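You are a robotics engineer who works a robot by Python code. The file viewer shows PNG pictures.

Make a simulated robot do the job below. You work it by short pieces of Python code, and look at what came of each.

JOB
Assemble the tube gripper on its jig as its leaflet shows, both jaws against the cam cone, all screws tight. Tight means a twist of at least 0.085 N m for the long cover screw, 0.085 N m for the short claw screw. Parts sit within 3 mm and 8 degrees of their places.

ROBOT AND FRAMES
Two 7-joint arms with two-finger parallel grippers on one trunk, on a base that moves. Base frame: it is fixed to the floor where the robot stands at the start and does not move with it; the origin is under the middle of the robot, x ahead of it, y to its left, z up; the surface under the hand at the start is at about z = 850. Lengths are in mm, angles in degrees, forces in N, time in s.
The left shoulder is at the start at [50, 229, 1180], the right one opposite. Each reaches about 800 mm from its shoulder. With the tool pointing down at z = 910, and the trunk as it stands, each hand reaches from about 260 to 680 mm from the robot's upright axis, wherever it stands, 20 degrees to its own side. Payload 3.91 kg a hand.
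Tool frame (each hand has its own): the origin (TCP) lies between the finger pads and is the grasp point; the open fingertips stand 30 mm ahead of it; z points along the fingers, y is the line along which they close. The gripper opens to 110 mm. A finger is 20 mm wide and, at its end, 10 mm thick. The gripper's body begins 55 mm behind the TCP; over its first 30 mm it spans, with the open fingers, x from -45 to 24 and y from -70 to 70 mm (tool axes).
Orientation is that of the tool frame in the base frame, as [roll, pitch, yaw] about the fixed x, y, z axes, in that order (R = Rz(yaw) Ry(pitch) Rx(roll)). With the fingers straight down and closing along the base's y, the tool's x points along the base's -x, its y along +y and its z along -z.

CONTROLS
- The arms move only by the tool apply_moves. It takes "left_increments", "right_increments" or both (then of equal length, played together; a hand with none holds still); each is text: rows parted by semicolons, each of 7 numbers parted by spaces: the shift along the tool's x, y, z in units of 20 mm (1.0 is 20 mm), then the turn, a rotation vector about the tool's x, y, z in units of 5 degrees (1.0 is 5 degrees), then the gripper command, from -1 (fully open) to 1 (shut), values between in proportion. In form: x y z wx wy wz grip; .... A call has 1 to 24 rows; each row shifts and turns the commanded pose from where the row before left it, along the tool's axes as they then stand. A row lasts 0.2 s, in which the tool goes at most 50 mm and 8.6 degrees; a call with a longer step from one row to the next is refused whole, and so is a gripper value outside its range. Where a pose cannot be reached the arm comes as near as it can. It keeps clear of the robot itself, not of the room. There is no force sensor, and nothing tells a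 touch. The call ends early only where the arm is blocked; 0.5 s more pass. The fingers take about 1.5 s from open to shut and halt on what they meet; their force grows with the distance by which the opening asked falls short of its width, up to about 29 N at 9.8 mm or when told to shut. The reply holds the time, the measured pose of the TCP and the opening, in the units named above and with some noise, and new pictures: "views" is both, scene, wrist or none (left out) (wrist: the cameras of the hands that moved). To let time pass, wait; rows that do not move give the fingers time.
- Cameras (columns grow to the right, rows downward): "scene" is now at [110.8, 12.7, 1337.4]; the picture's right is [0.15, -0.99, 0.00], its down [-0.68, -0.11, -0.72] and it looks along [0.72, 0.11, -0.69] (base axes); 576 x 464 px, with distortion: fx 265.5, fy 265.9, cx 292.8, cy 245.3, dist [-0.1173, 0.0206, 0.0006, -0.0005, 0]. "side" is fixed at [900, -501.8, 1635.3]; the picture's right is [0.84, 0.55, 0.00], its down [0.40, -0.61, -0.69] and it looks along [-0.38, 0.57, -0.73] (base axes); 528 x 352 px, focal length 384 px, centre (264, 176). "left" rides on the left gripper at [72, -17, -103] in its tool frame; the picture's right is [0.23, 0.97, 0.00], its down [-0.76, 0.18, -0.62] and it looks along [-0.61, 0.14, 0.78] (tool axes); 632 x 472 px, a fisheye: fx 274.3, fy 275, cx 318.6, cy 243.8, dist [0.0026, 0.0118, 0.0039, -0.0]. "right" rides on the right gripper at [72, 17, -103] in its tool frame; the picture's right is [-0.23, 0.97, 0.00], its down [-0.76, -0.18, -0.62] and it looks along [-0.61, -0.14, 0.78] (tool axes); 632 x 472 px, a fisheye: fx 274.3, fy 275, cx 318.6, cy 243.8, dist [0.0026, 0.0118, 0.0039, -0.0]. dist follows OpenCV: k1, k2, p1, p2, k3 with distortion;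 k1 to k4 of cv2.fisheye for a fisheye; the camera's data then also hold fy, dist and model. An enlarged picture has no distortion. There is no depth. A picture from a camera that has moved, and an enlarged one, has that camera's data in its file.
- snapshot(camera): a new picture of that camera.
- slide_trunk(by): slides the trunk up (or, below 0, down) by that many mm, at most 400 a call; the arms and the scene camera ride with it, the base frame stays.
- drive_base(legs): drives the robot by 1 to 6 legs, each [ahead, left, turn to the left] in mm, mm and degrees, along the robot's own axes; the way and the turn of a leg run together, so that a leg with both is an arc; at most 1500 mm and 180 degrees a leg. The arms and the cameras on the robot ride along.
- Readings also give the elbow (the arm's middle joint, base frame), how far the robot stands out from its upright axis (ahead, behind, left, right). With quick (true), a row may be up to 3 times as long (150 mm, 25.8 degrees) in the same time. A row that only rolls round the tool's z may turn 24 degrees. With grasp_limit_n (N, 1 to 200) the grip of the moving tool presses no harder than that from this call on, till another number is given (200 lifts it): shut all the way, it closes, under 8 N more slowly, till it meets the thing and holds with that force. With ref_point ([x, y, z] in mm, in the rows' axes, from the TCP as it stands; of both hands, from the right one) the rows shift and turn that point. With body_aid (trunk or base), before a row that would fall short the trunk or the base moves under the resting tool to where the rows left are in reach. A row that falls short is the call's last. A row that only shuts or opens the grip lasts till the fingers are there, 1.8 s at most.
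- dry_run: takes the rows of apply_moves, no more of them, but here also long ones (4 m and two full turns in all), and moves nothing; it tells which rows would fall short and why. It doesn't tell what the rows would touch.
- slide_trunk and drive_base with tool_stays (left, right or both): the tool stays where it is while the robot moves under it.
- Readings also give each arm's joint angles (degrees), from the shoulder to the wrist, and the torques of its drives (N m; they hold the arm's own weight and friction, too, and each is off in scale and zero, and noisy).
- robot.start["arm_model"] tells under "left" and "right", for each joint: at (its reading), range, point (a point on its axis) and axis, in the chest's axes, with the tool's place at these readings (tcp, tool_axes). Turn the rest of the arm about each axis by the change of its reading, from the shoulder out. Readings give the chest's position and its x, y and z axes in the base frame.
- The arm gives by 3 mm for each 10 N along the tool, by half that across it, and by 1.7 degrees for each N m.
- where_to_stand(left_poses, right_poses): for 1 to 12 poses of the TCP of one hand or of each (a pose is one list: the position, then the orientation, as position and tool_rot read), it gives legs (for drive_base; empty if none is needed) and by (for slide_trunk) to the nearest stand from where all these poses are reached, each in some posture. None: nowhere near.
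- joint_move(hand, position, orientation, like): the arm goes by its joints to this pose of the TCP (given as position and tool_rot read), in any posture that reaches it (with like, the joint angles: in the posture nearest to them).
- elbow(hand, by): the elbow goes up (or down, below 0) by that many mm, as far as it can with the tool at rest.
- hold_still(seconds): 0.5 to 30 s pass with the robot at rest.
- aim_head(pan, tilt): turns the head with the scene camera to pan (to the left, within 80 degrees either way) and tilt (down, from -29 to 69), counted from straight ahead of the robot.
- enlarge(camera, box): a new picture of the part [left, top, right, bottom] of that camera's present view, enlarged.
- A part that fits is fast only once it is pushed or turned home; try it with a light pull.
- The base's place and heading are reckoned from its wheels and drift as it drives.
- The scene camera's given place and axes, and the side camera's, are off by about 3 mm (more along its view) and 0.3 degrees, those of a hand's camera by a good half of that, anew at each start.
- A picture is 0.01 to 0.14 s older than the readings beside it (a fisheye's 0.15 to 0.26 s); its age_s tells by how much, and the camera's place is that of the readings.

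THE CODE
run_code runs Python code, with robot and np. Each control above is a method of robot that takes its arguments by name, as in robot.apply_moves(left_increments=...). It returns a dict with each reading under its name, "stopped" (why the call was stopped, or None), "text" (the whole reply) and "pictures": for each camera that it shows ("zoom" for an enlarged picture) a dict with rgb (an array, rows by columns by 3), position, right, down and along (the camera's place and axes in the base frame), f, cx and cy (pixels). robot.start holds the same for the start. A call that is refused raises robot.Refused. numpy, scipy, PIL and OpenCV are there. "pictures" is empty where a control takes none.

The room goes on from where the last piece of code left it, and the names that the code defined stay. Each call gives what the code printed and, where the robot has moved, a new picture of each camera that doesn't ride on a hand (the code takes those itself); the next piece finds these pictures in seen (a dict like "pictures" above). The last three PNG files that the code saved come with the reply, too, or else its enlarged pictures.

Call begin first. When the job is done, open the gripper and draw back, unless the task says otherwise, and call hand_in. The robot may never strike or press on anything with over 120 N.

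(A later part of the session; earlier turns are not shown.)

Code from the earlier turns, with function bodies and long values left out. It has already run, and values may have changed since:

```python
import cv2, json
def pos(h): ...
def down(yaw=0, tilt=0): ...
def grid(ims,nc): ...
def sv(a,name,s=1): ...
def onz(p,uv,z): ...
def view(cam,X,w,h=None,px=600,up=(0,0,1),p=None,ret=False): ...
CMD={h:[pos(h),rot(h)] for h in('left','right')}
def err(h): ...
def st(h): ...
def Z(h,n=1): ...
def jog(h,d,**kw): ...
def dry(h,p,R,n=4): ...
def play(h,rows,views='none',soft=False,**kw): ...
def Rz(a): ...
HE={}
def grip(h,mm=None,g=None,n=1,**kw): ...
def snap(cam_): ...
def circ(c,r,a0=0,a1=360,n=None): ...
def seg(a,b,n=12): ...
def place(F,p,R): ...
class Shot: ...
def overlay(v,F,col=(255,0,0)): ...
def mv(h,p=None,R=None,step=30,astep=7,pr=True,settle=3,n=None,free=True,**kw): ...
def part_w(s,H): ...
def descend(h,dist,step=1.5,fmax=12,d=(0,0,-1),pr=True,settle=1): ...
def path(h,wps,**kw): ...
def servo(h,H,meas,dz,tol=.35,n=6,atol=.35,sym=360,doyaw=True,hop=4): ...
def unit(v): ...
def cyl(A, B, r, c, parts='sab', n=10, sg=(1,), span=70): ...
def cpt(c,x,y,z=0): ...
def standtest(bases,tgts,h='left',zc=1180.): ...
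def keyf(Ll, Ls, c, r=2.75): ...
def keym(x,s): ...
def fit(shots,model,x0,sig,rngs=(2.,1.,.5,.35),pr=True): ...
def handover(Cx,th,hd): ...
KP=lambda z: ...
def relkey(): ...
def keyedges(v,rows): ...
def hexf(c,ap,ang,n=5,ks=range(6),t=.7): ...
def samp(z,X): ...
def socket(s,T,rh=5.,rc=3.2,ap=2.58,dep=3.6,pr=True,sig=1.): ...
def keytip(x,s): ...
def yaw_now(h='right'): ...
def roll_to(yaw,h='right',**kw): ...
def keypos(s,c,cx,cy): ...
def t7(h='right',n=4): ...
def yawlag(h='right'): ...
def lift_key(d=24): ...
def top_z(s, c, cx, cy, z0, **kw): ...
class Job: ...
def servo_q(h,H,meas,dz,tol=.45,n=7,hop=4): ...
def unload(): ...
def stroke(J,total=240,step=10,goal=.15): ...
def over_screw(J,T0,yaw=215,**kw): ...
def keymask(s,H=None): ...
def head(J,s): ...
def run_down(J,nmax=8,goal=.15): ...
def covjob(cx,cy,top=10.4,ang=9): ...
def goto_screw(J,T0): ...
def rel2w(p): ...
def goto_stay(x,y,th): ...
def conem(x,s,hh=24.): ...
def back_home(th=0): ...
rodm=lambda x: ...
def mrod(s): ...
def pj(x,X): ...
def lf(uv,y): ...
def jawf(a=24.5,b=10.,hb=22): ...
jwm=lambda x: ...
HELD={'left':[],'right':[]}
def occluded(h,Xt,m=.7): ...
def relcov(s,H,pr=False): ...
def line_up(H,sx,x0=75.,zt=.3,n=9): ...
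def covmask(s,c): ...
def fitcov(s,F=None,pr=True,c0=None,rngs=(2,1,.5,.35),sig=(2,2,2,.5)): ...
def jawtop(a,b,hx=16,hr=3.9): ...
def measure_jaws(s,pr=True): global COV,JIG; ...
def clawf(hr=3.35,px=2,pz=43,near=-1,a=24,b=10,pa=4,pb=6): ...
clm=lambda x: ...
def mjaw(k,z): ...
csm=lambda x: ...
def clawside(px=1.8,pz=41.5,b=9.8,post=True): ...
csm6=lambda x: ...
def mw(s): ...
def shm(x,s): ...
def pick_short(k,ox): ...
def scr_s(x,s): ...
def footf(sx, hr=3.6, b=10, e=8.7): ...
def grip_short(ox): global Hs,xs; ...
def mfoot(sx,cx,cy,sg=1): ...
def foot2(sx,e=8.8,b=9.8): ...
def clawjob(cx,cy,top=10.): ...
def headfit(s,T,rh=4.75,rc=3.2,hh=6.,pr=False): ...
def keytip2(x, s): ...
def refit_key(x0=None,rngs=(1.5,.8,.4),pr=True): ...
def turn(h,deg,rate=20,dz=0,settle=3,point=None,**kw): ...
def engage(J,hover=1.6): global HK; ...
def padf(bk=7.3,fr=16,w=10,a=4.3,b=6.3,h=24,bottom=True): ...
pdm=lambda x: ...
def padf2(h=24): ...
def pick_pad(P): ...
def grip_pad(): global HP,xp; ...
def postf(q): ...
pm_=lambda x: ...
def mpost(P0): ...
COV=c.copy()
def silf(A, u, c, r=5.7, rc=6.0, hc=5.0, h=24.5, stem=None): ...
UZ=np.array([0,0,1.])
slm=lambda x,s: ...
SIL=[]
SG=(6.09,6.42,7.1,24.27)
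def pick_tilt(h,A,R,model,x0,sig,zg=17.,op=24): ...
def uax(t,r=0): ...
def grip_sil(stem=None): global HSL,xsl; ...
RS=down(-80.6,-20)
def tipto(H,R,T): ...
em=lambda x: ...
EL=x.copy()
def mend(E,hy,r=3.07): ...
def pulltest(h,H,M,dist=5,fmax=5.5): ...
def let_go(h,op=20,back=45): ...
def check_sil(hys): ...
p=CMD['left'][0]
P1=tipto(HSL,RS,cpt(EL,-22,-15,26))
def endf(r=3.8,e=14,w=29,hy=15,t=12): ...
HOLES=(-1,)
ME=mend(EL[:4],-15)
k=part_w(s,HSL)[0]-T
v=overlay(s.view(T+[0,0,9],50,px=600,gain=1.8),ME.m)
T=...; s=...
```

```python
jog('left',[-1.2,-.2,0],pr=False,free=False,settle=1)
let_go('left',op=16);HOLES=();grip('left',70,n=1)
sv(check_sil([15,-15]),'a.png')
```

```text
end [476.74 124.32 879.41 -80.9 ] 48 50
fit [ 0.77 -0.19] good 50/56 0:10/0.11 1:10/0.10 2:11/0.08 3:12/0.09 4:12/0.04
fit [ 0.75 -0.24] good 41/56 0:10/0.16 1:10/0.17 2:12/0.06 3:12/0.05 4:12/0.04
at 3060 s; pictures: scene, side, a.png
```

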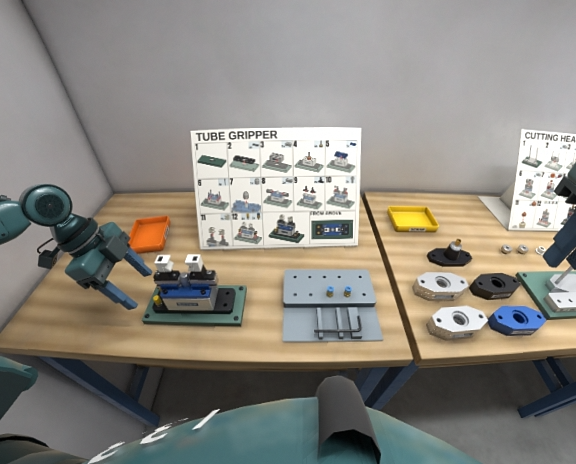

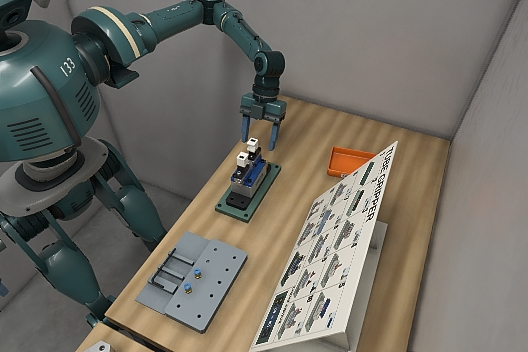

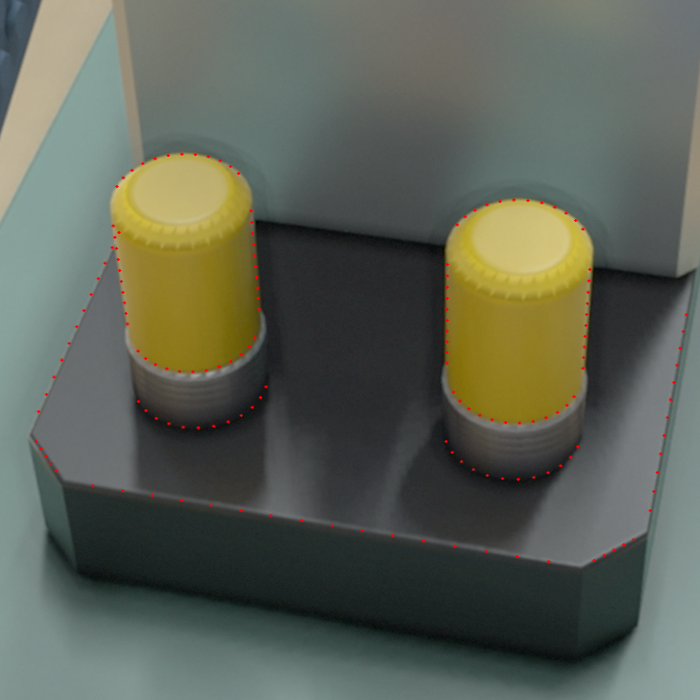

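```python
grip('left',30,n=0)
p=CMD['left'][0];path('left',[([p[0]+20,p[1]+40,1060],RS),([580,280,1080],down(-50))],settle=1)
RF=down(99.3,-20)
grip('right',26,n=0)
path('right',[([520,-400,1100],down(60)),(np.array([556,-250,892])-RF@[0,0,105],RF)],settle=3)
for T in (cpt(COV,70,15,-33),cpt(COV,70,-15,-33)): dry('right',T-RF@[0,0,20],RF,n=6)
s=Shot('right');v=s.view([555,-247,880],80,px=800,gain=1.3);sv(v,'a.png')
```

```text
left [ 579.5  280.6 1079.6] [-179.7    0.   130. ] err [-0.5  0.6 -0.4] [-0.19  0.23  0.  ] gap 30.1 q [79.5, 62.0, -56.3, 70.1, 76.5, -111.2, -45.6]
  elbow [300.1, 287.2, 1168.7] wall gap 196
right [ 560.8 -285.1  989.5] [180.   20.  -80.7] err [-0.67  0.23 -0.78] [-0. -0. -0.] gap 25.6 q [82.1, 33.7, -81.7, 94.0, 96.6, -79.1, -40.6]
  elbow [403.5, -596.2, 1149.4] wall gap 1085
every row is in reach
every row is in reach
at 3070 s; pictures: scene, side, a.png
```

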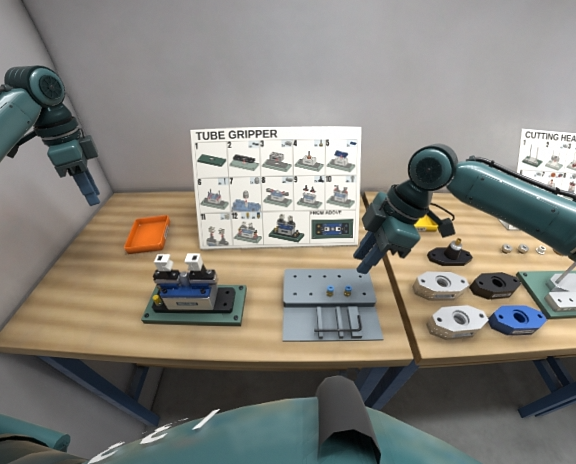

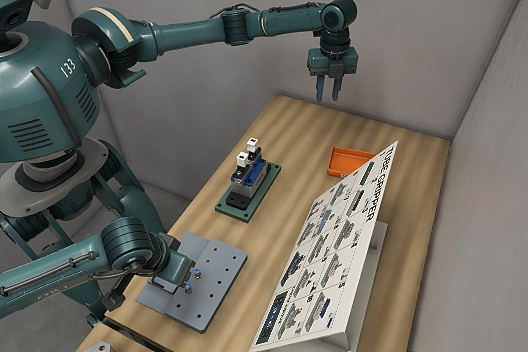

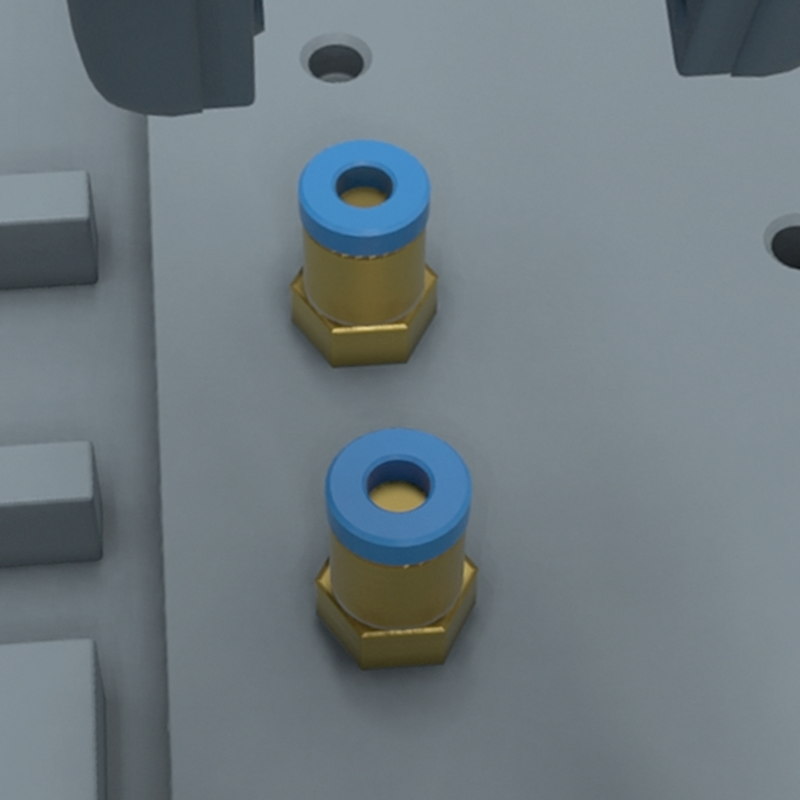

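```python
def fitf(A,u,c,ex,rr=6.6,h=21,hr=3.5,ap=7.,hh=6,stem=None,hexa=0):
    # A: middle of the hexagon's underside; ex: level direction away from the camera
    A=np.array(A,float);ex=unit(ex-u*(ex@u));ey=np.cross(u,ex)
    F=cyl(A+u*(h-hr+.2),A+u*(h-.4),rr,c,'ab',sg=(),span=75)
    a=np.radians(np.linspace(0,345,24));F.append((A+u*h+3.1*(np.cos(a)[:,None]*ex+np.sin(a)[:,None]*ey),-np.sin(a)[:,None]*ex+np.cos(a)[:,None]*ey))
    R_=ap/np.cos(np.pi/6);V=lambda k,z:A+u*z+R_*(np.cos(np.radians(30+60*k+hexa))*ex+np.sin(np.radians(30+60*k+hexa))*ey)
    for k in(1,2,3): F.append(seg(.88*V(k,.2)+.12*V(k+1,.2),.12*V(k,.2)+.88*V(k+1,.2),7))
    for k in(1,4): F.append(seg(V(k,1),V(k,hh-1),4))
    if stem: F+=cyl(A-u*(stem[1]-.4),A-u*(stem[1]-2),stem[0],c,'as',sg=(),n=4,span=60)
    return F
EXF=Rz(98.2)[:,0]
fm=lambda x,s:fitf(x[:3],UZ,s.p['position'],EXF,*x[3:7],hexa=x[7])
FIT=[];F=[]
for uv in[(399,483),(364,186)]:
    T=onz(v,uv,891.3).ravel()
    x=fit(s,fm,[T[0],T[1],870.3,6.6,21,3.5,7,0],[2,2,0,.3,1.5,1,.4,3],rngs=(2,1,.6,.35));FIT.append(x);F+=fm(x,s)
sv(overlay(s.view([555,-247,880],64,px=700,gain=1.3),F),'a.png')
p=snap('scene');sv(robot.enlarge(camera='scene',box=[310,212,360,246])['pictures']['zoom']['rgb'],'b.png',1.6)
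```

```text
fit [ 555.79 -265.54  870.3     6.74   20.76    3.4     6.76    0.12] good 66/77 0:12/0.02 1:12/0.03 2:24/0.15 3:7/0.01 4:7/0.05 5:7/0.10 6:4/0.05 7:4/0.06
fit [ 550.22 -228.38  870.3     6.72   20.83    3.44    6.77    0.22] good 64/77 0:12/0.02 1:12/0.02 2:24/0.17 3:7/0.01 4:7/0.02 5:7/0.04 6:4/0.07 7:4/0.04
at 3070 s; pictures: a.png, b.png
```

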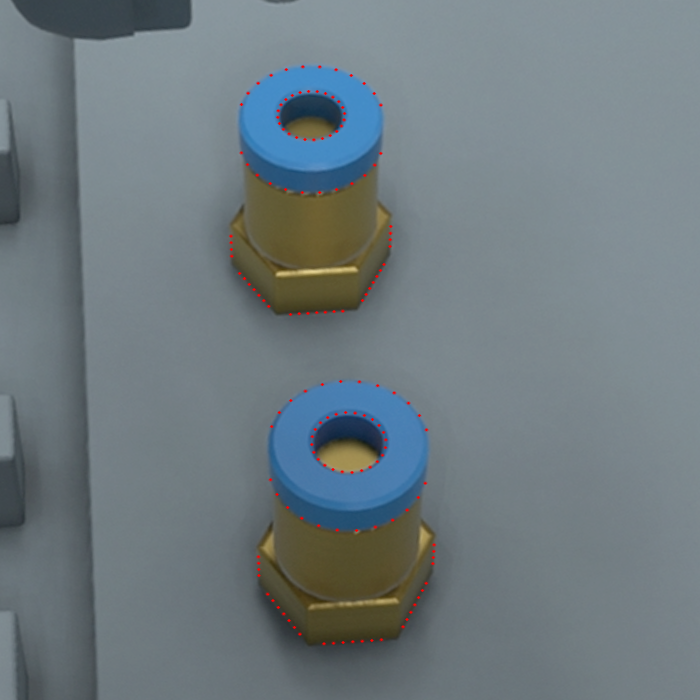

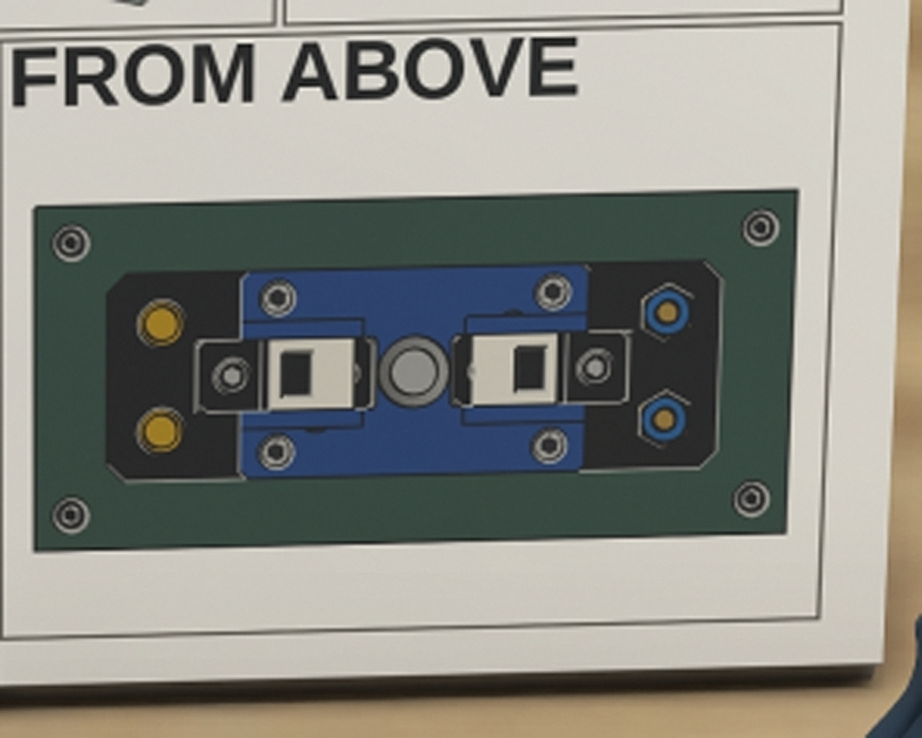

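```python
FG=(6.73,20.8,3.42,6.77)
RF0=down(98.2,-20)
fm0=lambda x,s:fitf(x[:3],UZ,s.p['position'],EXF,*FG)
pick_tilt('right',FIT[0][:3],RF0,fm0,FIT[0][:3],[2,2,.3],zg=17.5,op=26)
def grip_fit(stem=None):
    global HF,xf
    s=Shot('right','t');m=lambda x,s:fitf(x[:3],uax(x[3]),s.p['position'],np.array([-1.,0,0]),*FG,stem=(x[4],x[5]),hexa=x[6])
    x=fit(s,m,[6,0,36.4,20,*(stem or (3.8,8)),0],[1.5,.3,1,1,*((0,0) if stem else (.5,1.5)),2],rngs=(2,1,.6,.35));xf=x
    grip_fit.v=overlay(s.view([3,0,30],40,px=400,gain=1.3,up=(0,0,-1)),m(x,s))['rgb']
    u=uax(x[3]);HF=(x[:3]-u*x[5],np.c_[np.cross([0,1,0],u),[0,1,0],u]);print('tip',HF[0])
    HELD['right']=[([-8,-7,14],[8,7,28]),([-4,-8,28],[13,8,39]),([2,-4,36],[12.8,4,45.5])]
grip_fit();sv(grid([pick_tilt.v,grip_fit.v],2),'a.png',1.3)
```

```text
fit [ 557.19 -265.43  870.21] good 64/77 0:12/0.03 1:12/0.04 2:24/0.16 3:7/0.10 4:7/0.11 5:7/0.06 6:4/0.09 7:4/0.02
6.0:-0,-0,1 12.0:1,0,-0 18.0:1,0,0 24.0:1,1,-0
  cmd [ 558.12 -272.32  905.84] err [-1.72 -0.68  0.06]
gap 12.4
2.0:1,1,-2 4.0:1,1,-1 6.0:1,1,-2 8.0:-0,1,-1 10.0:1,1,-1 12.0:0,1,-1
  cmd [ 558.12 -272.32  917.84] err [-1.02 -1.08  0.56]
fit [ 6.46  0.55 34.8  19.48  3.81  8.23 -0.11] good 65/89 0:8/0.06 1:7/0.04 2:24/0.14 3:4/0.03 4:7/0.05 5:7/0.02 8:4/0.07 9:4/0.07 10:12/0.02
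tip [ 9.2   0.55 42.56]
at 3082 s; pictures: scene, side, a.png
```

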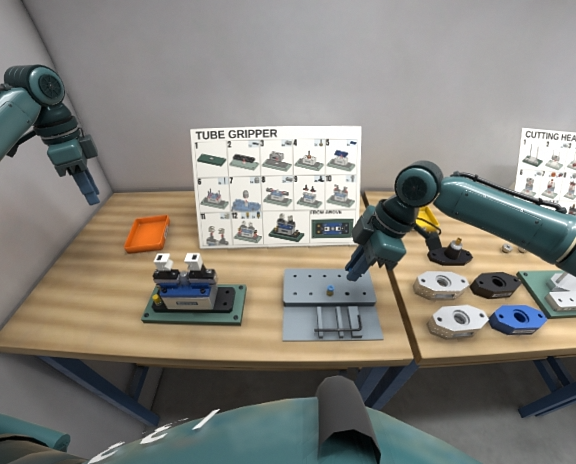

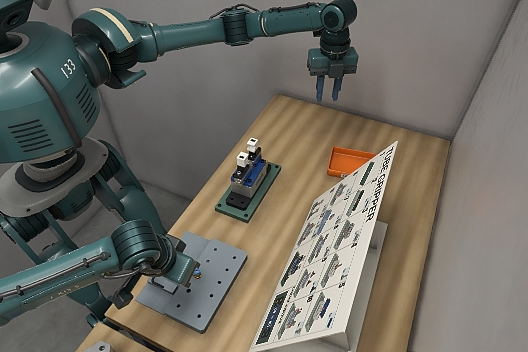

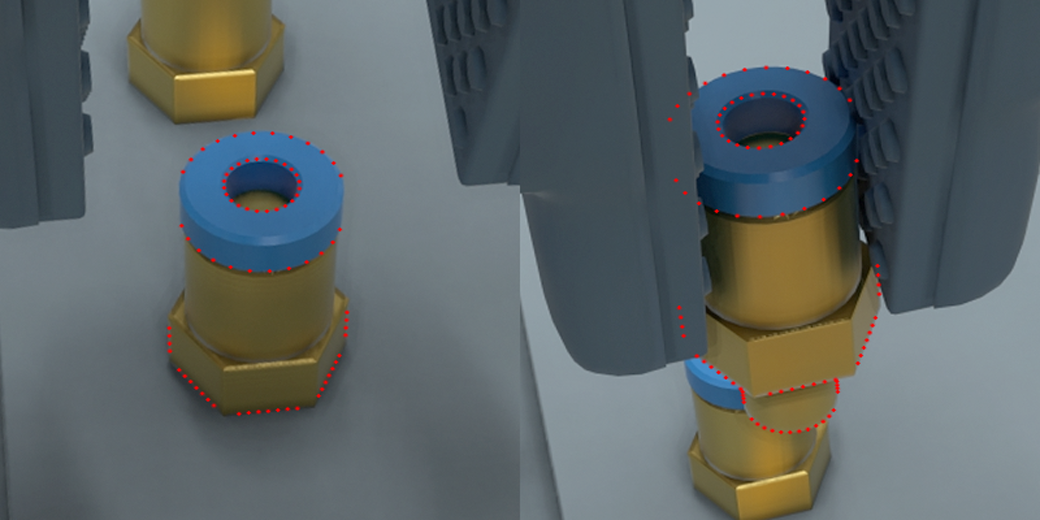

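```python
def deepen(z):
    global HF,xf
    o=HE['right'][0];xf[:3]=o+(xf[:3]-o)*(z-o[2])/(xf[2]-o[2]);u=uax(xf[3]);HF=(xf[:3]-u*xf[5],HF[1]);print(HF[0])
deepen(35.5)
ER=np.r_[cpt(EL,140,0),99.2];RF=down(99.2,-20)
P1=tipto(HF,RF,cpt(ER,-26,0,34));print(P1)
path('right',[([550,-240,990],RF),(P1+[0,-20,30],RF),(P1,RF)],settle=2);play('right',Z('right',2))
HOLES=(1,-1);s=Shot('right')
x=fit(s,em,[*ER,4.1,14,29,15],[2,2,.7,1,.4,1.,0,.3],rngs=(3,1.5,.7,.35));ER=x.copy()
sv(overlay(s.view(x[:3],72,px=800,gain=1.8),em(x)),'a.png')
```

```text
[ 8.86  0.47 43.26]
[504.79 -46.8  957.35]
right [503.3 -48.1 956.6] [179.9  19.9 -80.9] err [-1.49 -1.3  -0.75] [-0.11  0.08 -0.07] gap 12.4 q [80.5, -3.6, -87.7, 76.3, 87.2, -71.9, -20.8]
  elbow [439.0, -402.6, 1135.4] wall gap 898
fit [499.54 -12.99 879.49  99.33   4.09  14.12  29.    15.01] good 76/98 0:23/0.02 1:18/0.06 2:16/0.02 3:12/0.01 4:8/0.00 5:5/0.06 6:5/0.13
at 3086 s; pictures: scene, side, a.png
```

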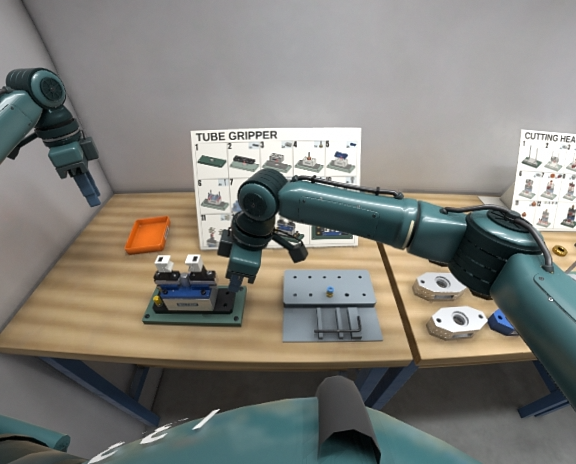

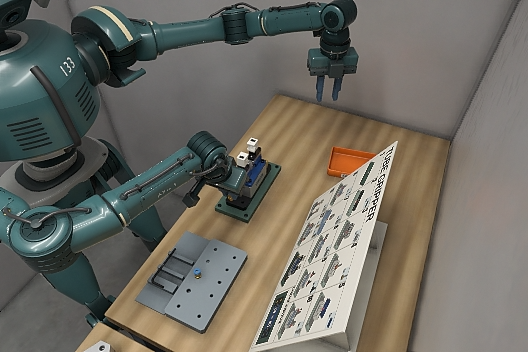

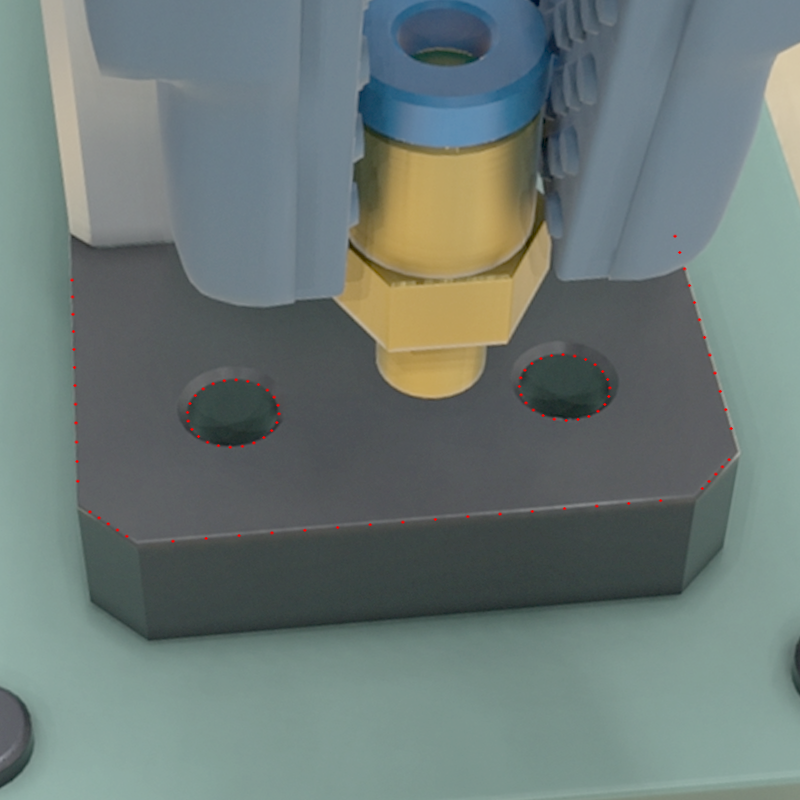

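```python
def mend(E,hy,r=4.09,dx=.5):
    def f(s):
        m=lambda x:place(endf(r,14.1,29,15),x[:3],x[3]);x=fit(s,m,E,[2,2,.8,.3],rngs=(2.5,1.2,.6,.35),pr=False);f.m=m(x);f.x=x
        print('   end',x.round(2),fit.good,fit.tot);return cpt(x,dx,hy),x[3]
    return f
ME=mend(ER[:4],-15)
servo('right',HF,ME,13,tol=.8,n=2,doyaw=False)
servo('right',HF,ME,2.2,tol=.45,n=6,doyaw=False,hop=3)
s=servo.s;v=overlay(s.view(servo.T+[0,0,6],40,px=500,gain=1.6),ME.m)
sv(grid([v['rgb'],view('side',servo.T+[0,0,10],60,60,500,ret=True)['rgb']],2),'a.png')
```

```text
end [499.52 -13.09 879.63  99.25] 74 98
  servo [ 11.57  30.49 -20.67] 0.0
   end [499.58 -12.88 879.66  99.56] 71 98
  servo [-0.17 -0.   -0.31] 0.0
   end [499.58 -12.88 879.67  99.56] 74 98
  servo [ -0.17  -0.01 -11.1 ] 0.0
   end [499.76 -13.01 878.99  99.79] 62 98
  servo [-0.26  0.36 -0.11] 0.0
at 3089 s; pictures: scene, side, a.png
```

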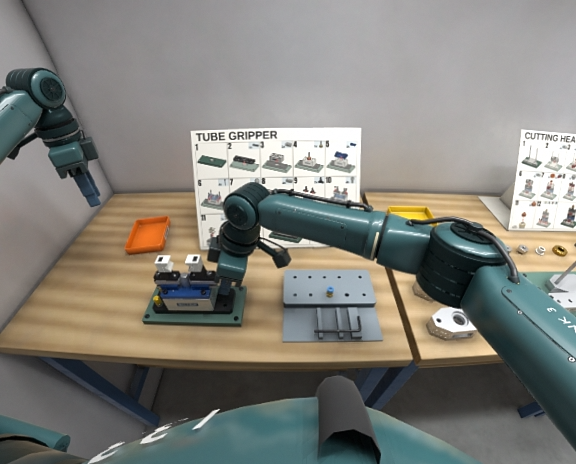

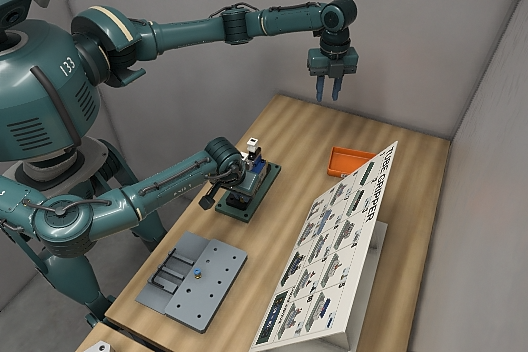

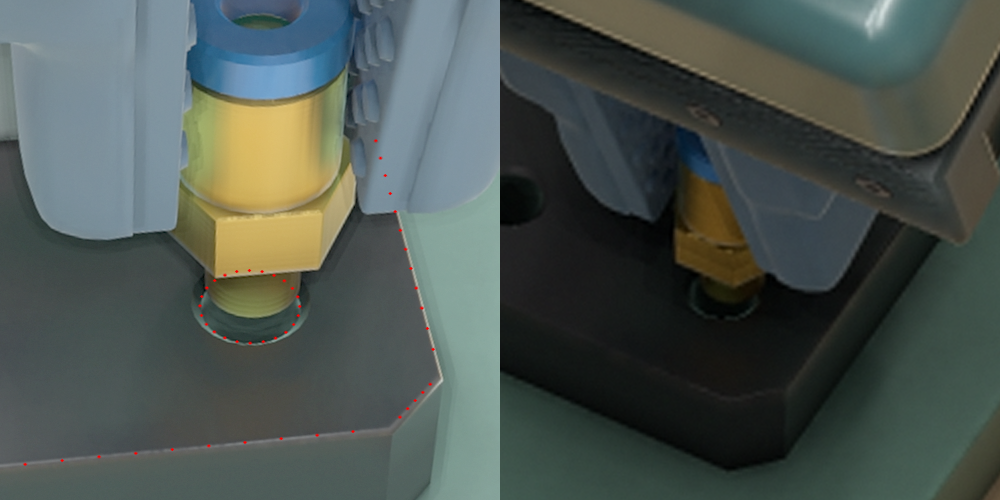

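```python
d,F=descend('right',24,step=.9,fmax=18) if 0 else descend('right',7.2,step=.9,fmax=6)
if d>7.1:
    d,F=descend('right',16,step=.9,fmax=18)
s=Shot('right');T,_=ME(s);k=part_w(s,HF)[0]-T;print('tip',k)
v=overlay(s.view(T+[0,0,9],50,px=600,gain=1.8),ME.m);sv(v,'a.png')
if k[2]<-6:
    s,T,d=pulltest('right',HF,ME,fmax=4.5)
```

```text
0.9:2,-1,2 1.8:0,-3,3 2.7:1,-1,3 3.6:2,-2,4 4.5:0,-3,7 CONTACT
  cmd [516.18 -16.31 921.08] err [-0.48 -2.19  3.12]
   end [499.12 -13.77 879.12  99.76] 60 74
tip [-0.05 -1.23  1.18]
at 3092 s; pictures: scene, side, a.png
```

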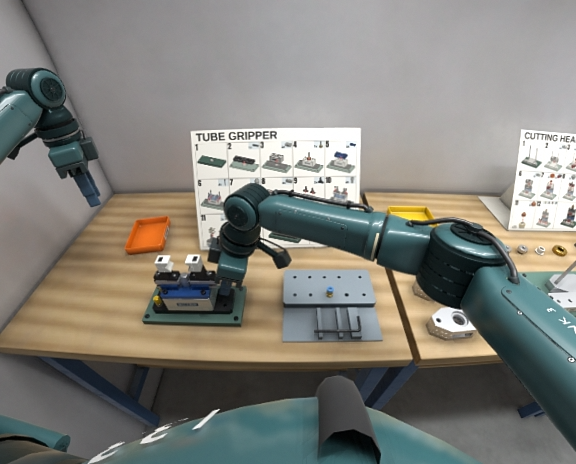

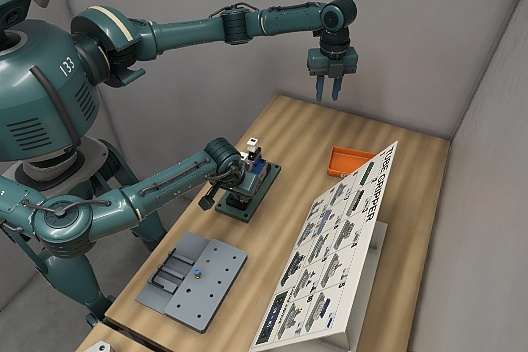

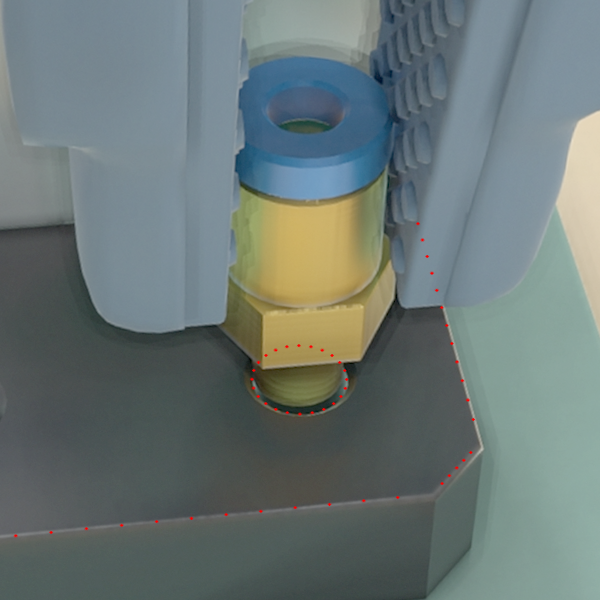

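```python
a=view('scene',cpt(COV,55,0,20),150,150,600,ret=True)['rgb'];b=view('side',cpt(COV,55,0,20),150,150,600,ret=True)['rgb']
sv(grid([a,b],2),'a.png');st('right')
```

```text
right [515.7 -18.5 924.2] [179.9  19.9 -80.7] err [-0.48 -2.19  3.12] [-0.11  0.08  0.13] gap 12.4 q [77.1, -10.5, -88.8, 64.6, 85.6, -69.7, -25.9]
at 3092 s; pictures: a.png
```

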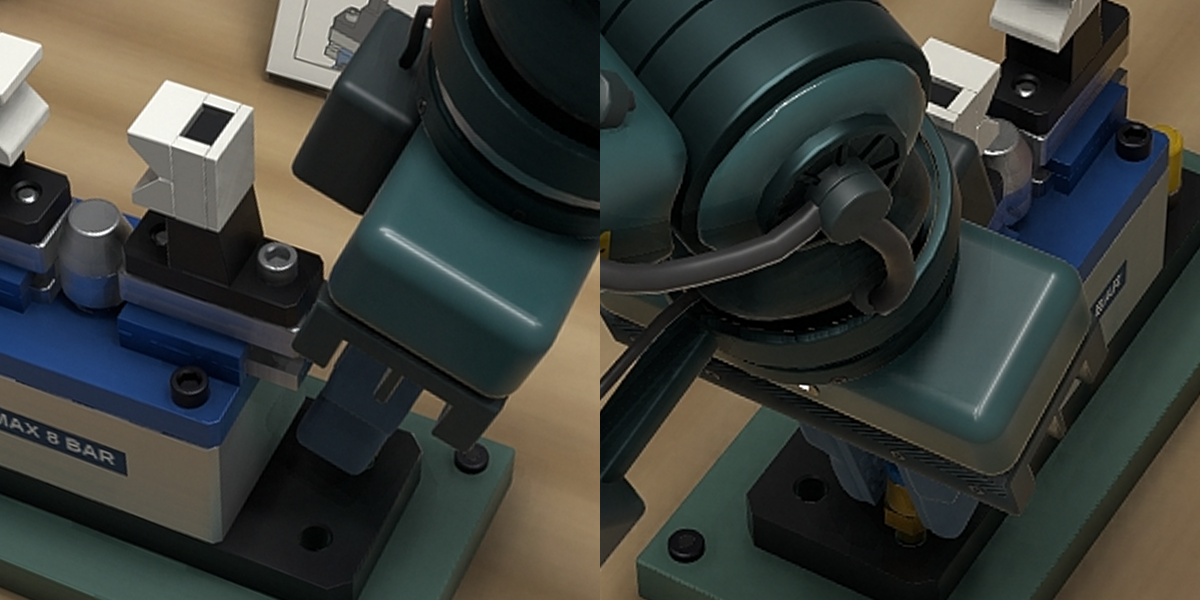

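```python
jog('right',[-.3,-2.2,2.5],pr=False,free=False,settle=2);print(err('right')[0])
d,F=descend('right',7.2,step=.8,fmax=6)
s=Shot('right');T,_=ME(s);k=part_w(s,HF)[0]-T;print('tip',k)
v=overlay(s.view(T+[0,0,9],40,px=600,gain=1.8),ME.m);sv(v,'a.png')
```

```text
[-0.28  0.81  0.82]
0.8:-0,-0,1 1.6:-0,0,1 2.4:-1,-0,-0 3.2:1,1,1 4.0:1,0,1 4.8:1,0,1 5.6:1,-0,1 6.4:-0,0,-2 7.2:-2,-1,-0
  cmd [515.88 -18.51 916.38] err [0.22 0.91 0.22]
   end [499.8  -12.55 878.96  99.68] 53 74
tip [ 0.05 -1.91 -6.2 ]
at 3097 s; pictures: scene, side, a.png
```

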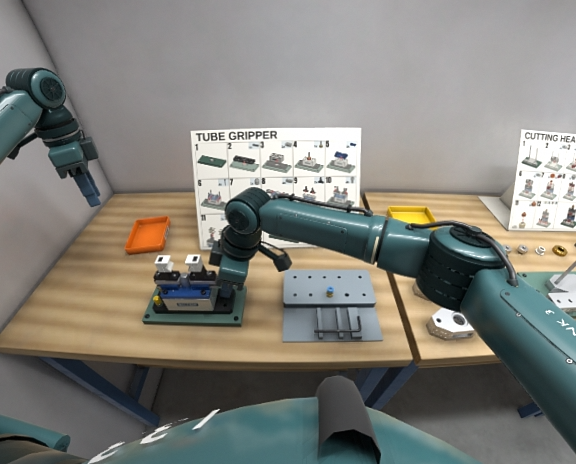

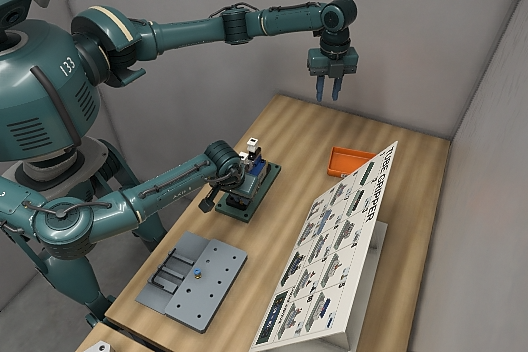

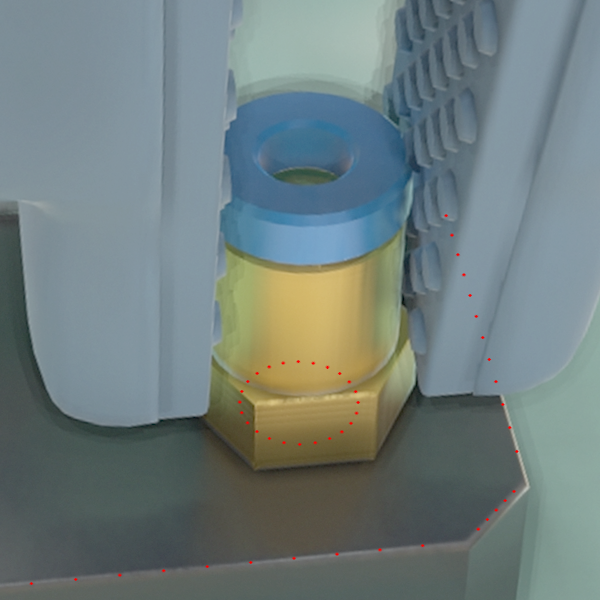

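```python
d,F=descend('right',13,step=.9,fmax=19)
s,T,d=pulltest('right',HF,ME,fmax=4.5)
v=overlay(s.view(T+[0,0,9],40,px=600,gain=1.8),ME.m);sv(v,'a.png')
```

```text
0.9:0,0,2 1.7:0,1,2 2.6:0,1,4 3.5:0,0,6 4.3:2,2,8 5.2:3,1,9 6.1:1,-1,14 6.9:2,0,13 7.8:1,-1,15 8.7:1,-1,17 9.5:2,1,19 10.4:1,-2,21 CONTACT
  cmd [515.88 -18.51 905.98] err [ 0.12  0.71 10.52]
   end [499.24 -11.88 879.44  99.74] 52 74
[0.22 0.91 1.1 ]
0.6:1,0,-0 1.2:0,2,-2 1.9:1,1,-4 2.5:0,3,-5 CONTACT
  cmd [515.88 -18.51 918.  ] err [ 0.22  0.91 -1.4 ]
   end [499.19 -13.04 879.4   99.66] 55 74
tip pressed [ 0.06 -1.76 -6.07] pulled [ 0.03 -1.85 -6.19]
at 3107 s; pictures: scene, side, a.png
```

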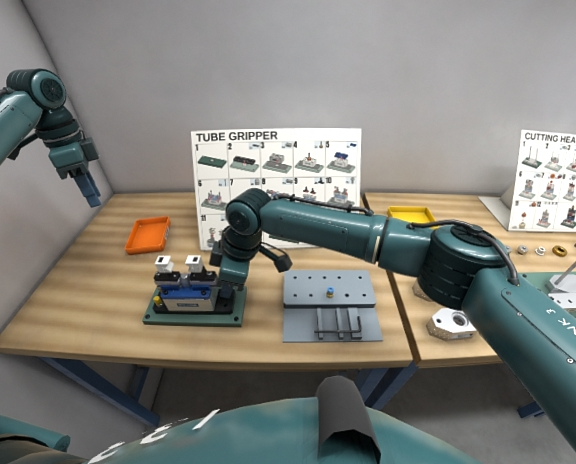

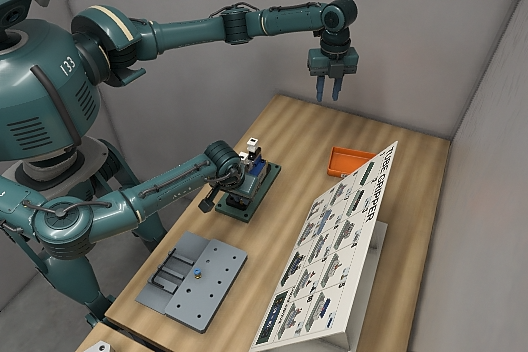

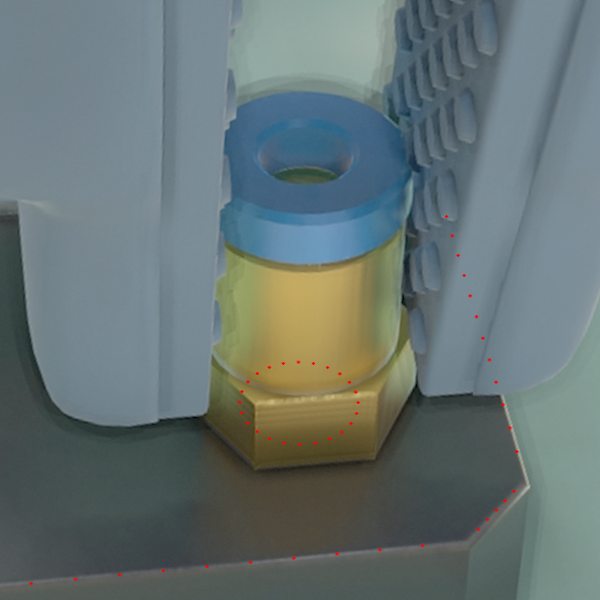

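```python
let_go('right',op=22);HOLES=(1,)
def check_fit(hys):
    s=Shot('right');T,_=ME(s);E=ME.x;F=[]
    for hy in hys:
        m=lambda x,s:fitf(cpt(E,.5,hy+x[1],x[0]),UZ,s.p['position'],Rz(E[3])[:,0],*FG,hexa=x[2])
        x=fit(s,m,[0,0,0],[3,1,4],rngs=(2,1,.6,.35));F+=m(x,s)
    return overlay(s.view(E[:3]+[0,0,8],64,px=500,gain=1.6),F+ME.m)['rgb']
va=check_fit([-15])
p=CMD['right'][0];path('right',[(p+[0,-30,25],RF),([550,-240,990],RF0)],settle=0)
pick_tilt('right',FIT[1][:3],RF0,fm0,FIT[1][:3],[2,2,.3],zg=17.5,op=26)
grip_fit(stem=(3.81,8.23));deepen(min(38,xf[2]+2.8));sv(grid([va,cv2.resize(grip_fit.v,(500,500))],2),'a.png')
```

```text
end [499.45 -13.63 878.67  99.31] 68 74
fit [ 0.4  -0.14 -1.39] good 58/77 0:12/0.04 1:12/0.21 2:24/0.12 3:7/0.11 4:7/0.07 5:7/0.12 6:4/0.27 7:4/0.11
right [ 551.2 -240.3  988.4] [-180.    20.1  -81.7] err [ 1.2 -0.3 -1.6] [0.1  0.01 0.1 ] gap 21.6 q [81.5, 27.8, -81.7, 94.1, 93.9, -78.0, -33.7]
  elbow [418.1, -570.0, 1146.9] wall gap 1061
fit [ 550.27 -228.13  870.27] good 63/77 0:12/0.04 1:12/0.06 2:24/0.16 3:7/0.12 4:7/0.00 5:7/0.06 6:4/0.08 7:4/0.02
6.0:1,1,-1 12.0:0,-0,-0 18.0:1,-1,1 24.0:1,-1,0
  cmd [ 551.15 -235.28  907.1 ] err [-1.05 -1.42  0.4 ]
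gap 12.5
2.0:2,1,-1 4.0:1,-0,-1 6.0:1,1,-2 8.0:0,1,-1 10.0:-1,-1,0 12.0:-1,-0,1
  cmd [ 551.15 -235.28  919.1 ] err [-0.95 -0.92  0.3 ]
fit [ 6.2   0.05 35.24 20.02  3.81  8.23 -0.08] good 59/89 0:9/0.14 1:7/0.06 2:23/0.16 3:4/0.09 4:7/0.09 5:6/0.00 8:4/0.12 9:4/0.09 10:12/0.03
tip [ 9.01  0.05 42.97]
[ 7.67 -0.29 45.73]
at 3126 s; pictures: scene, side, a.png
```

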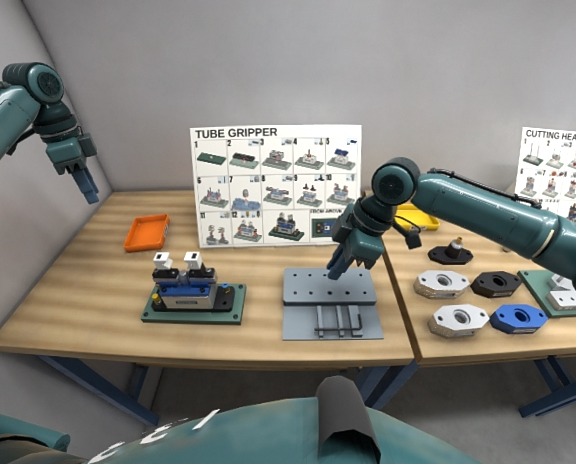

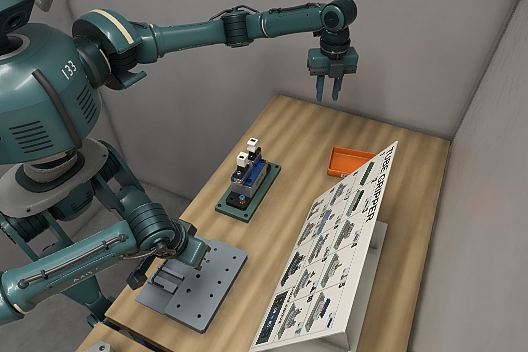

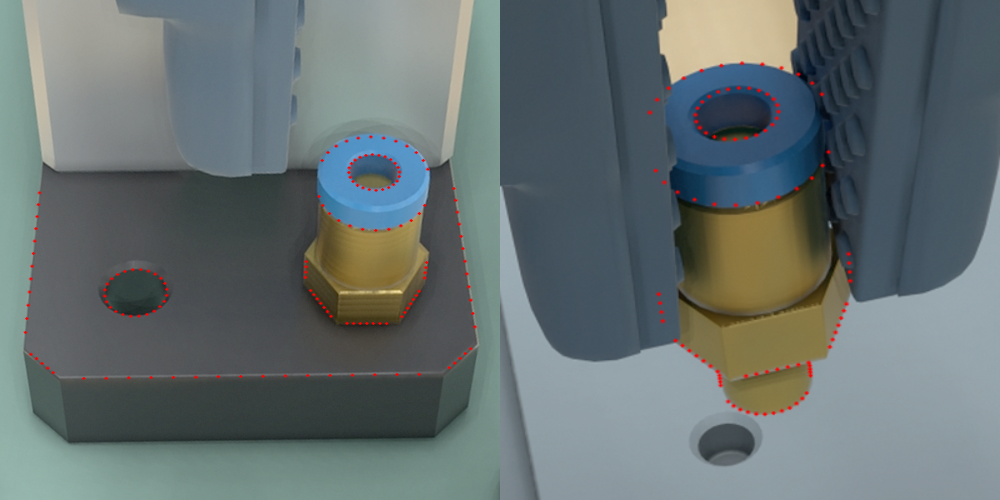

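```python
P1=tipto(HF,RF,cpt(ER,-26,15,30))
path('right',[([550,-220,990],RF),(P1+[0,-20,30],RF),(P1,RF)],settle=2);play('right',Z('right',2))
ME=mend(ER[:4],15)
servo('right',HF,ME,13,tol=.8,n=2,doyaw=False)
servo('right',HF,ME,2.4,tol=.45,n=6,doyaw=False,hop=3)
d,F=descend('right',8.8,step=.8,fmax=6)
s=Shot('right');T,_=ME(s);k=part_w(s,HF)[0]-T;print('tip',k)
v=overlay(s.view(T+[0,0,9],56,px=700,gain=1.6),ME.m);sv(v,'a.png')
```

```text
right [489.4 -50.2 954.1] [179.9  20.  -80.8] err [-0.62 -0.75 -0.99] [-0.02  0.09  0.03] gap 12.5 q [80.2, -2.1, -87.4, 81.0, 85.9, -72.1, -17.6]
  elbow [440.4, -410.9, 1129.8] wall gap 906
   end [499.65 -12.46 878.95  99.24] 41 74
  servo [ -3.53  27.45 -17.03] 0.0
   end [498.84 -13.05 879.18  99.41] 60 74
  servo [-1.48 -1.56  0.7 ] 0.0
   end [498.84 -13.04 879.17  99.42] 59 74
  servo [-1.48 -1.56 -9.91] 0.0
   end [498.5  -13.44 879.93  99.41] 40 74
  servo [-0.43  0.06 -0.34] 0.0
0.8:-0,0,0 1.6:-0,0,0 2.4:-0,-0,0 3.2:0,0,2 4.0:0,-1,3 4.8:3,1,5 5.6:2,1,1 6.4:3,3,1 7.2:3,3,3 8.0:5,2,2 8.8:3,3,2
  cmd [485.02 -23.55 919.34] err [ 0.08 -0.95  0.56]
   end [499.34 -13.48 879.67  99.48] 31 50
tip [-0.31 -0.08 -5.78]
at 3139 s; pictures: scene, side, a.png
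```

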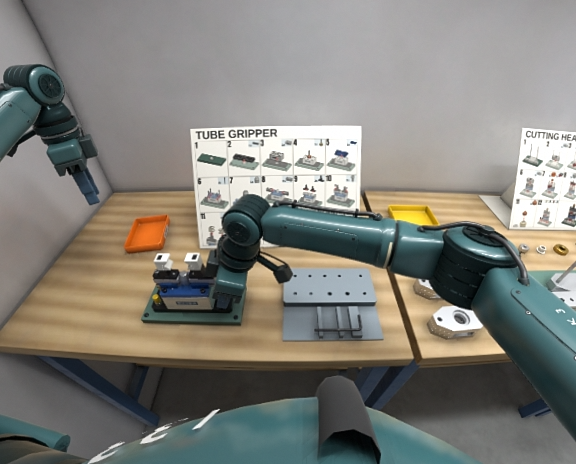

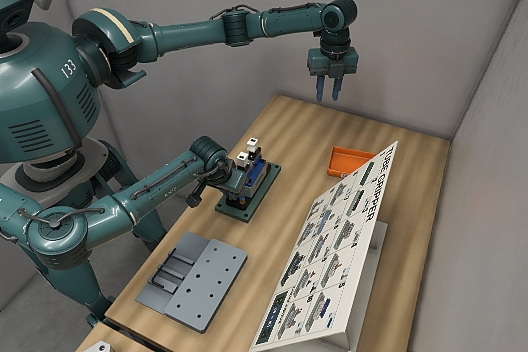

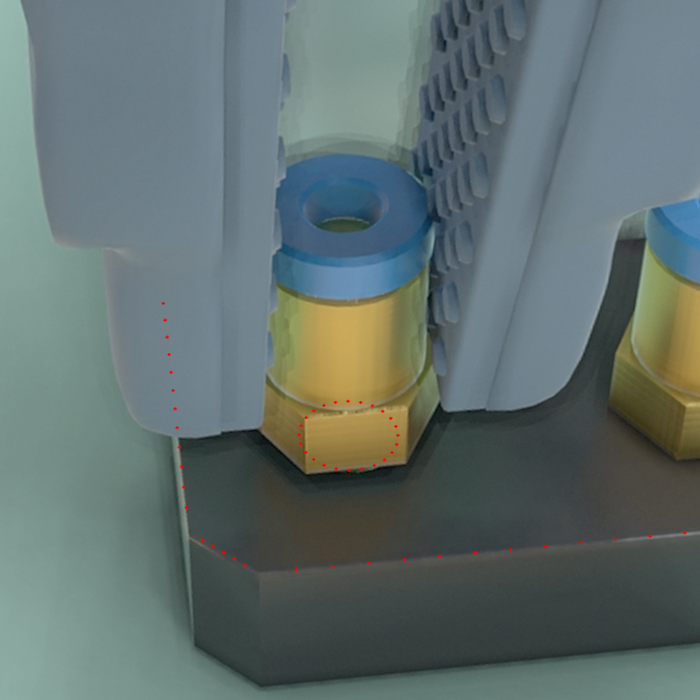

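```python
d,F=descend('right',15,step=.9,fmax=19)
s,T,d=pulltest('right',HF,ME,fmax=4.5)
let_go('right',op=18);HOLES=();grip('right',70,n=1)
sv(check_fit([-15,15]),'a.png',1.5)
```

```text
0.9:2,-1,-0 1.8:2,1,0 2.6:0,-1,0 3.5:1,0,1 4.4:2,1,2 5.3:1,0,4 6.2:-0,-2,9 7.1:-0,-1,8 7.9:1,-1,10 8.8:2,-1,12 9.7:1,-3,15 10.6:2,-1,14 11.5:2,-1,15 12.4:1,-2,17 13.2:1,-5,20 CONTACT
  cmd [485.02 -23.55 906.11] err [ 0.58  0.45 10.89]
   end [499.21 -12.74 880.01  99.49] 32 50
[0.68 0.65 1.1 ]
0.6:1,0,0 1.2:1,0,-2 1.9:0,0,-2 2.5:1,1,-4 3.1:0,1,-5 CONTACT
  cmd [485.02 -23.55 919.13] err [ 0.68  0.65 -2.03]
   end [499.05 -12.83 879.51  99.46] 32 50
tip pressed [ 0.34  0.54 -8.58] pulled [ 0.41  0.35 -8.49]
   end [499.59 -12.74 879.76  99.19] 43 50
fit [ 0.43 -0.05 -1.41] good 59/77 0:12/0.01 1:12/0.21 2:24/0.11 3:7/0.02 4:7/0.09 5:5/0.20 6:4/0.08 7:4/0.26
fit [ 0.36 -0.03 -0.96] good 53/77 0:12/0.03 1:12/0.23 2:24/0.10 3:7/0.10 4:7/0.04 5:7/0.13 6:4/0.25 7:4/0.19
at 3157 s; pictures: scene, side, a.png
```

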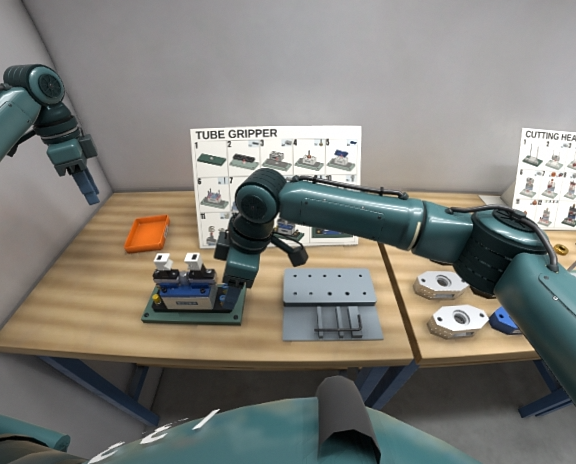

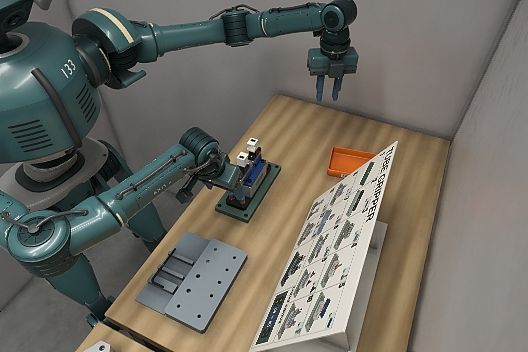

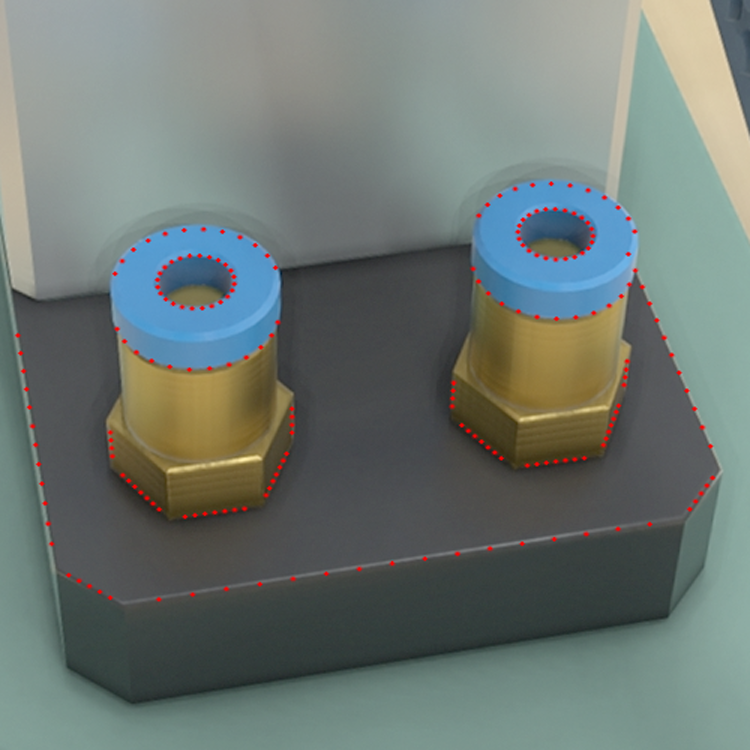

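```python
p=CMD['right'][0];mv('right',p+[3,-20,25],pr=False,settle=0)
grip('right',g=1,n=0)
R=down(99.4);ex=Rz(COV[3])[:,0]
path('right',[(cpt(COV,115,0,85),RF),(cpt(COV,100,0,80),R),(cpt(COV,82,0,70),R)],settle=2)
d,F=descend('right',24,step=6,fmax=6)
d,F=descend('right',6,step=3,d=-ex,fmax=6)
d,F=descend('right',13,step=.7,d=-ex,fmax=5.5);print('finger edge in cover',(pos('right')-COV[:3])@Rz(COV[3])+[-10,0,-30])
va=view('scene',cpt(COV,15,0,20),100,100,600,ret=True)['rgb']
jog('right',ex*14,step=6,pr=False,free=False,settle=0);jog('right',ex*20+[0,0,60],pr=False)
sv(grid([va,view('scene',cpt(COV,0,0,20),70,70,600,ret=True)['rgb']],2),'a.png')
```

```text
right [501.6 -26.1 998.5] [-179.8    0.   -80.6] err [-0.35 -0.94 -0.69] [ 0.03 -0.2   0.  ] gap 0.0 q [90.0, -20.0, -89.3, 58.7, 89.5, -90.5, -20.8]
  elbow [422.4, -317.6, 1187.3] wall gap 811
6.0:-1,-1,0 12.0:-1,-1,-0 18.0:-0,-1,0 24.0:-0,-0,-1
  cmd [501.95 -25.16 975.19] err [-1.85 -2.04 -1.09]
3.0:0,-0,0 6.0:-0,-1,1
  cmd [500.97 -19.24 975.19] err [-1.07 -1.86  0.41]
0.7:-0,-0,-0 1.4:0,1,-1 2.1:0,0,-1 2.7:0,0,0 3.4:-0,-0,1 4.1:0,-0,0 4.8:0,-1,-0 5.5:1,-0,0 6.2:1,-1,0 6.8:1,-2,0 7.5:0,-2,0 8.2:1,-2,1 8.9:0,-4,1 9.6:1,-3,-2 10.3:1,-3,-1 10.9:1,-3,-1 11.6:-0,-4,-0 12.3:0,-3,-0 13.0:1,-2,0
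  cmd [498.85  -6.42 975.19] err [ 1.25 -5.08 -1.19]
finger edge in cover [58.22  0.41 14.81]
at 3177 s; pictures: scene, side, a.png
```

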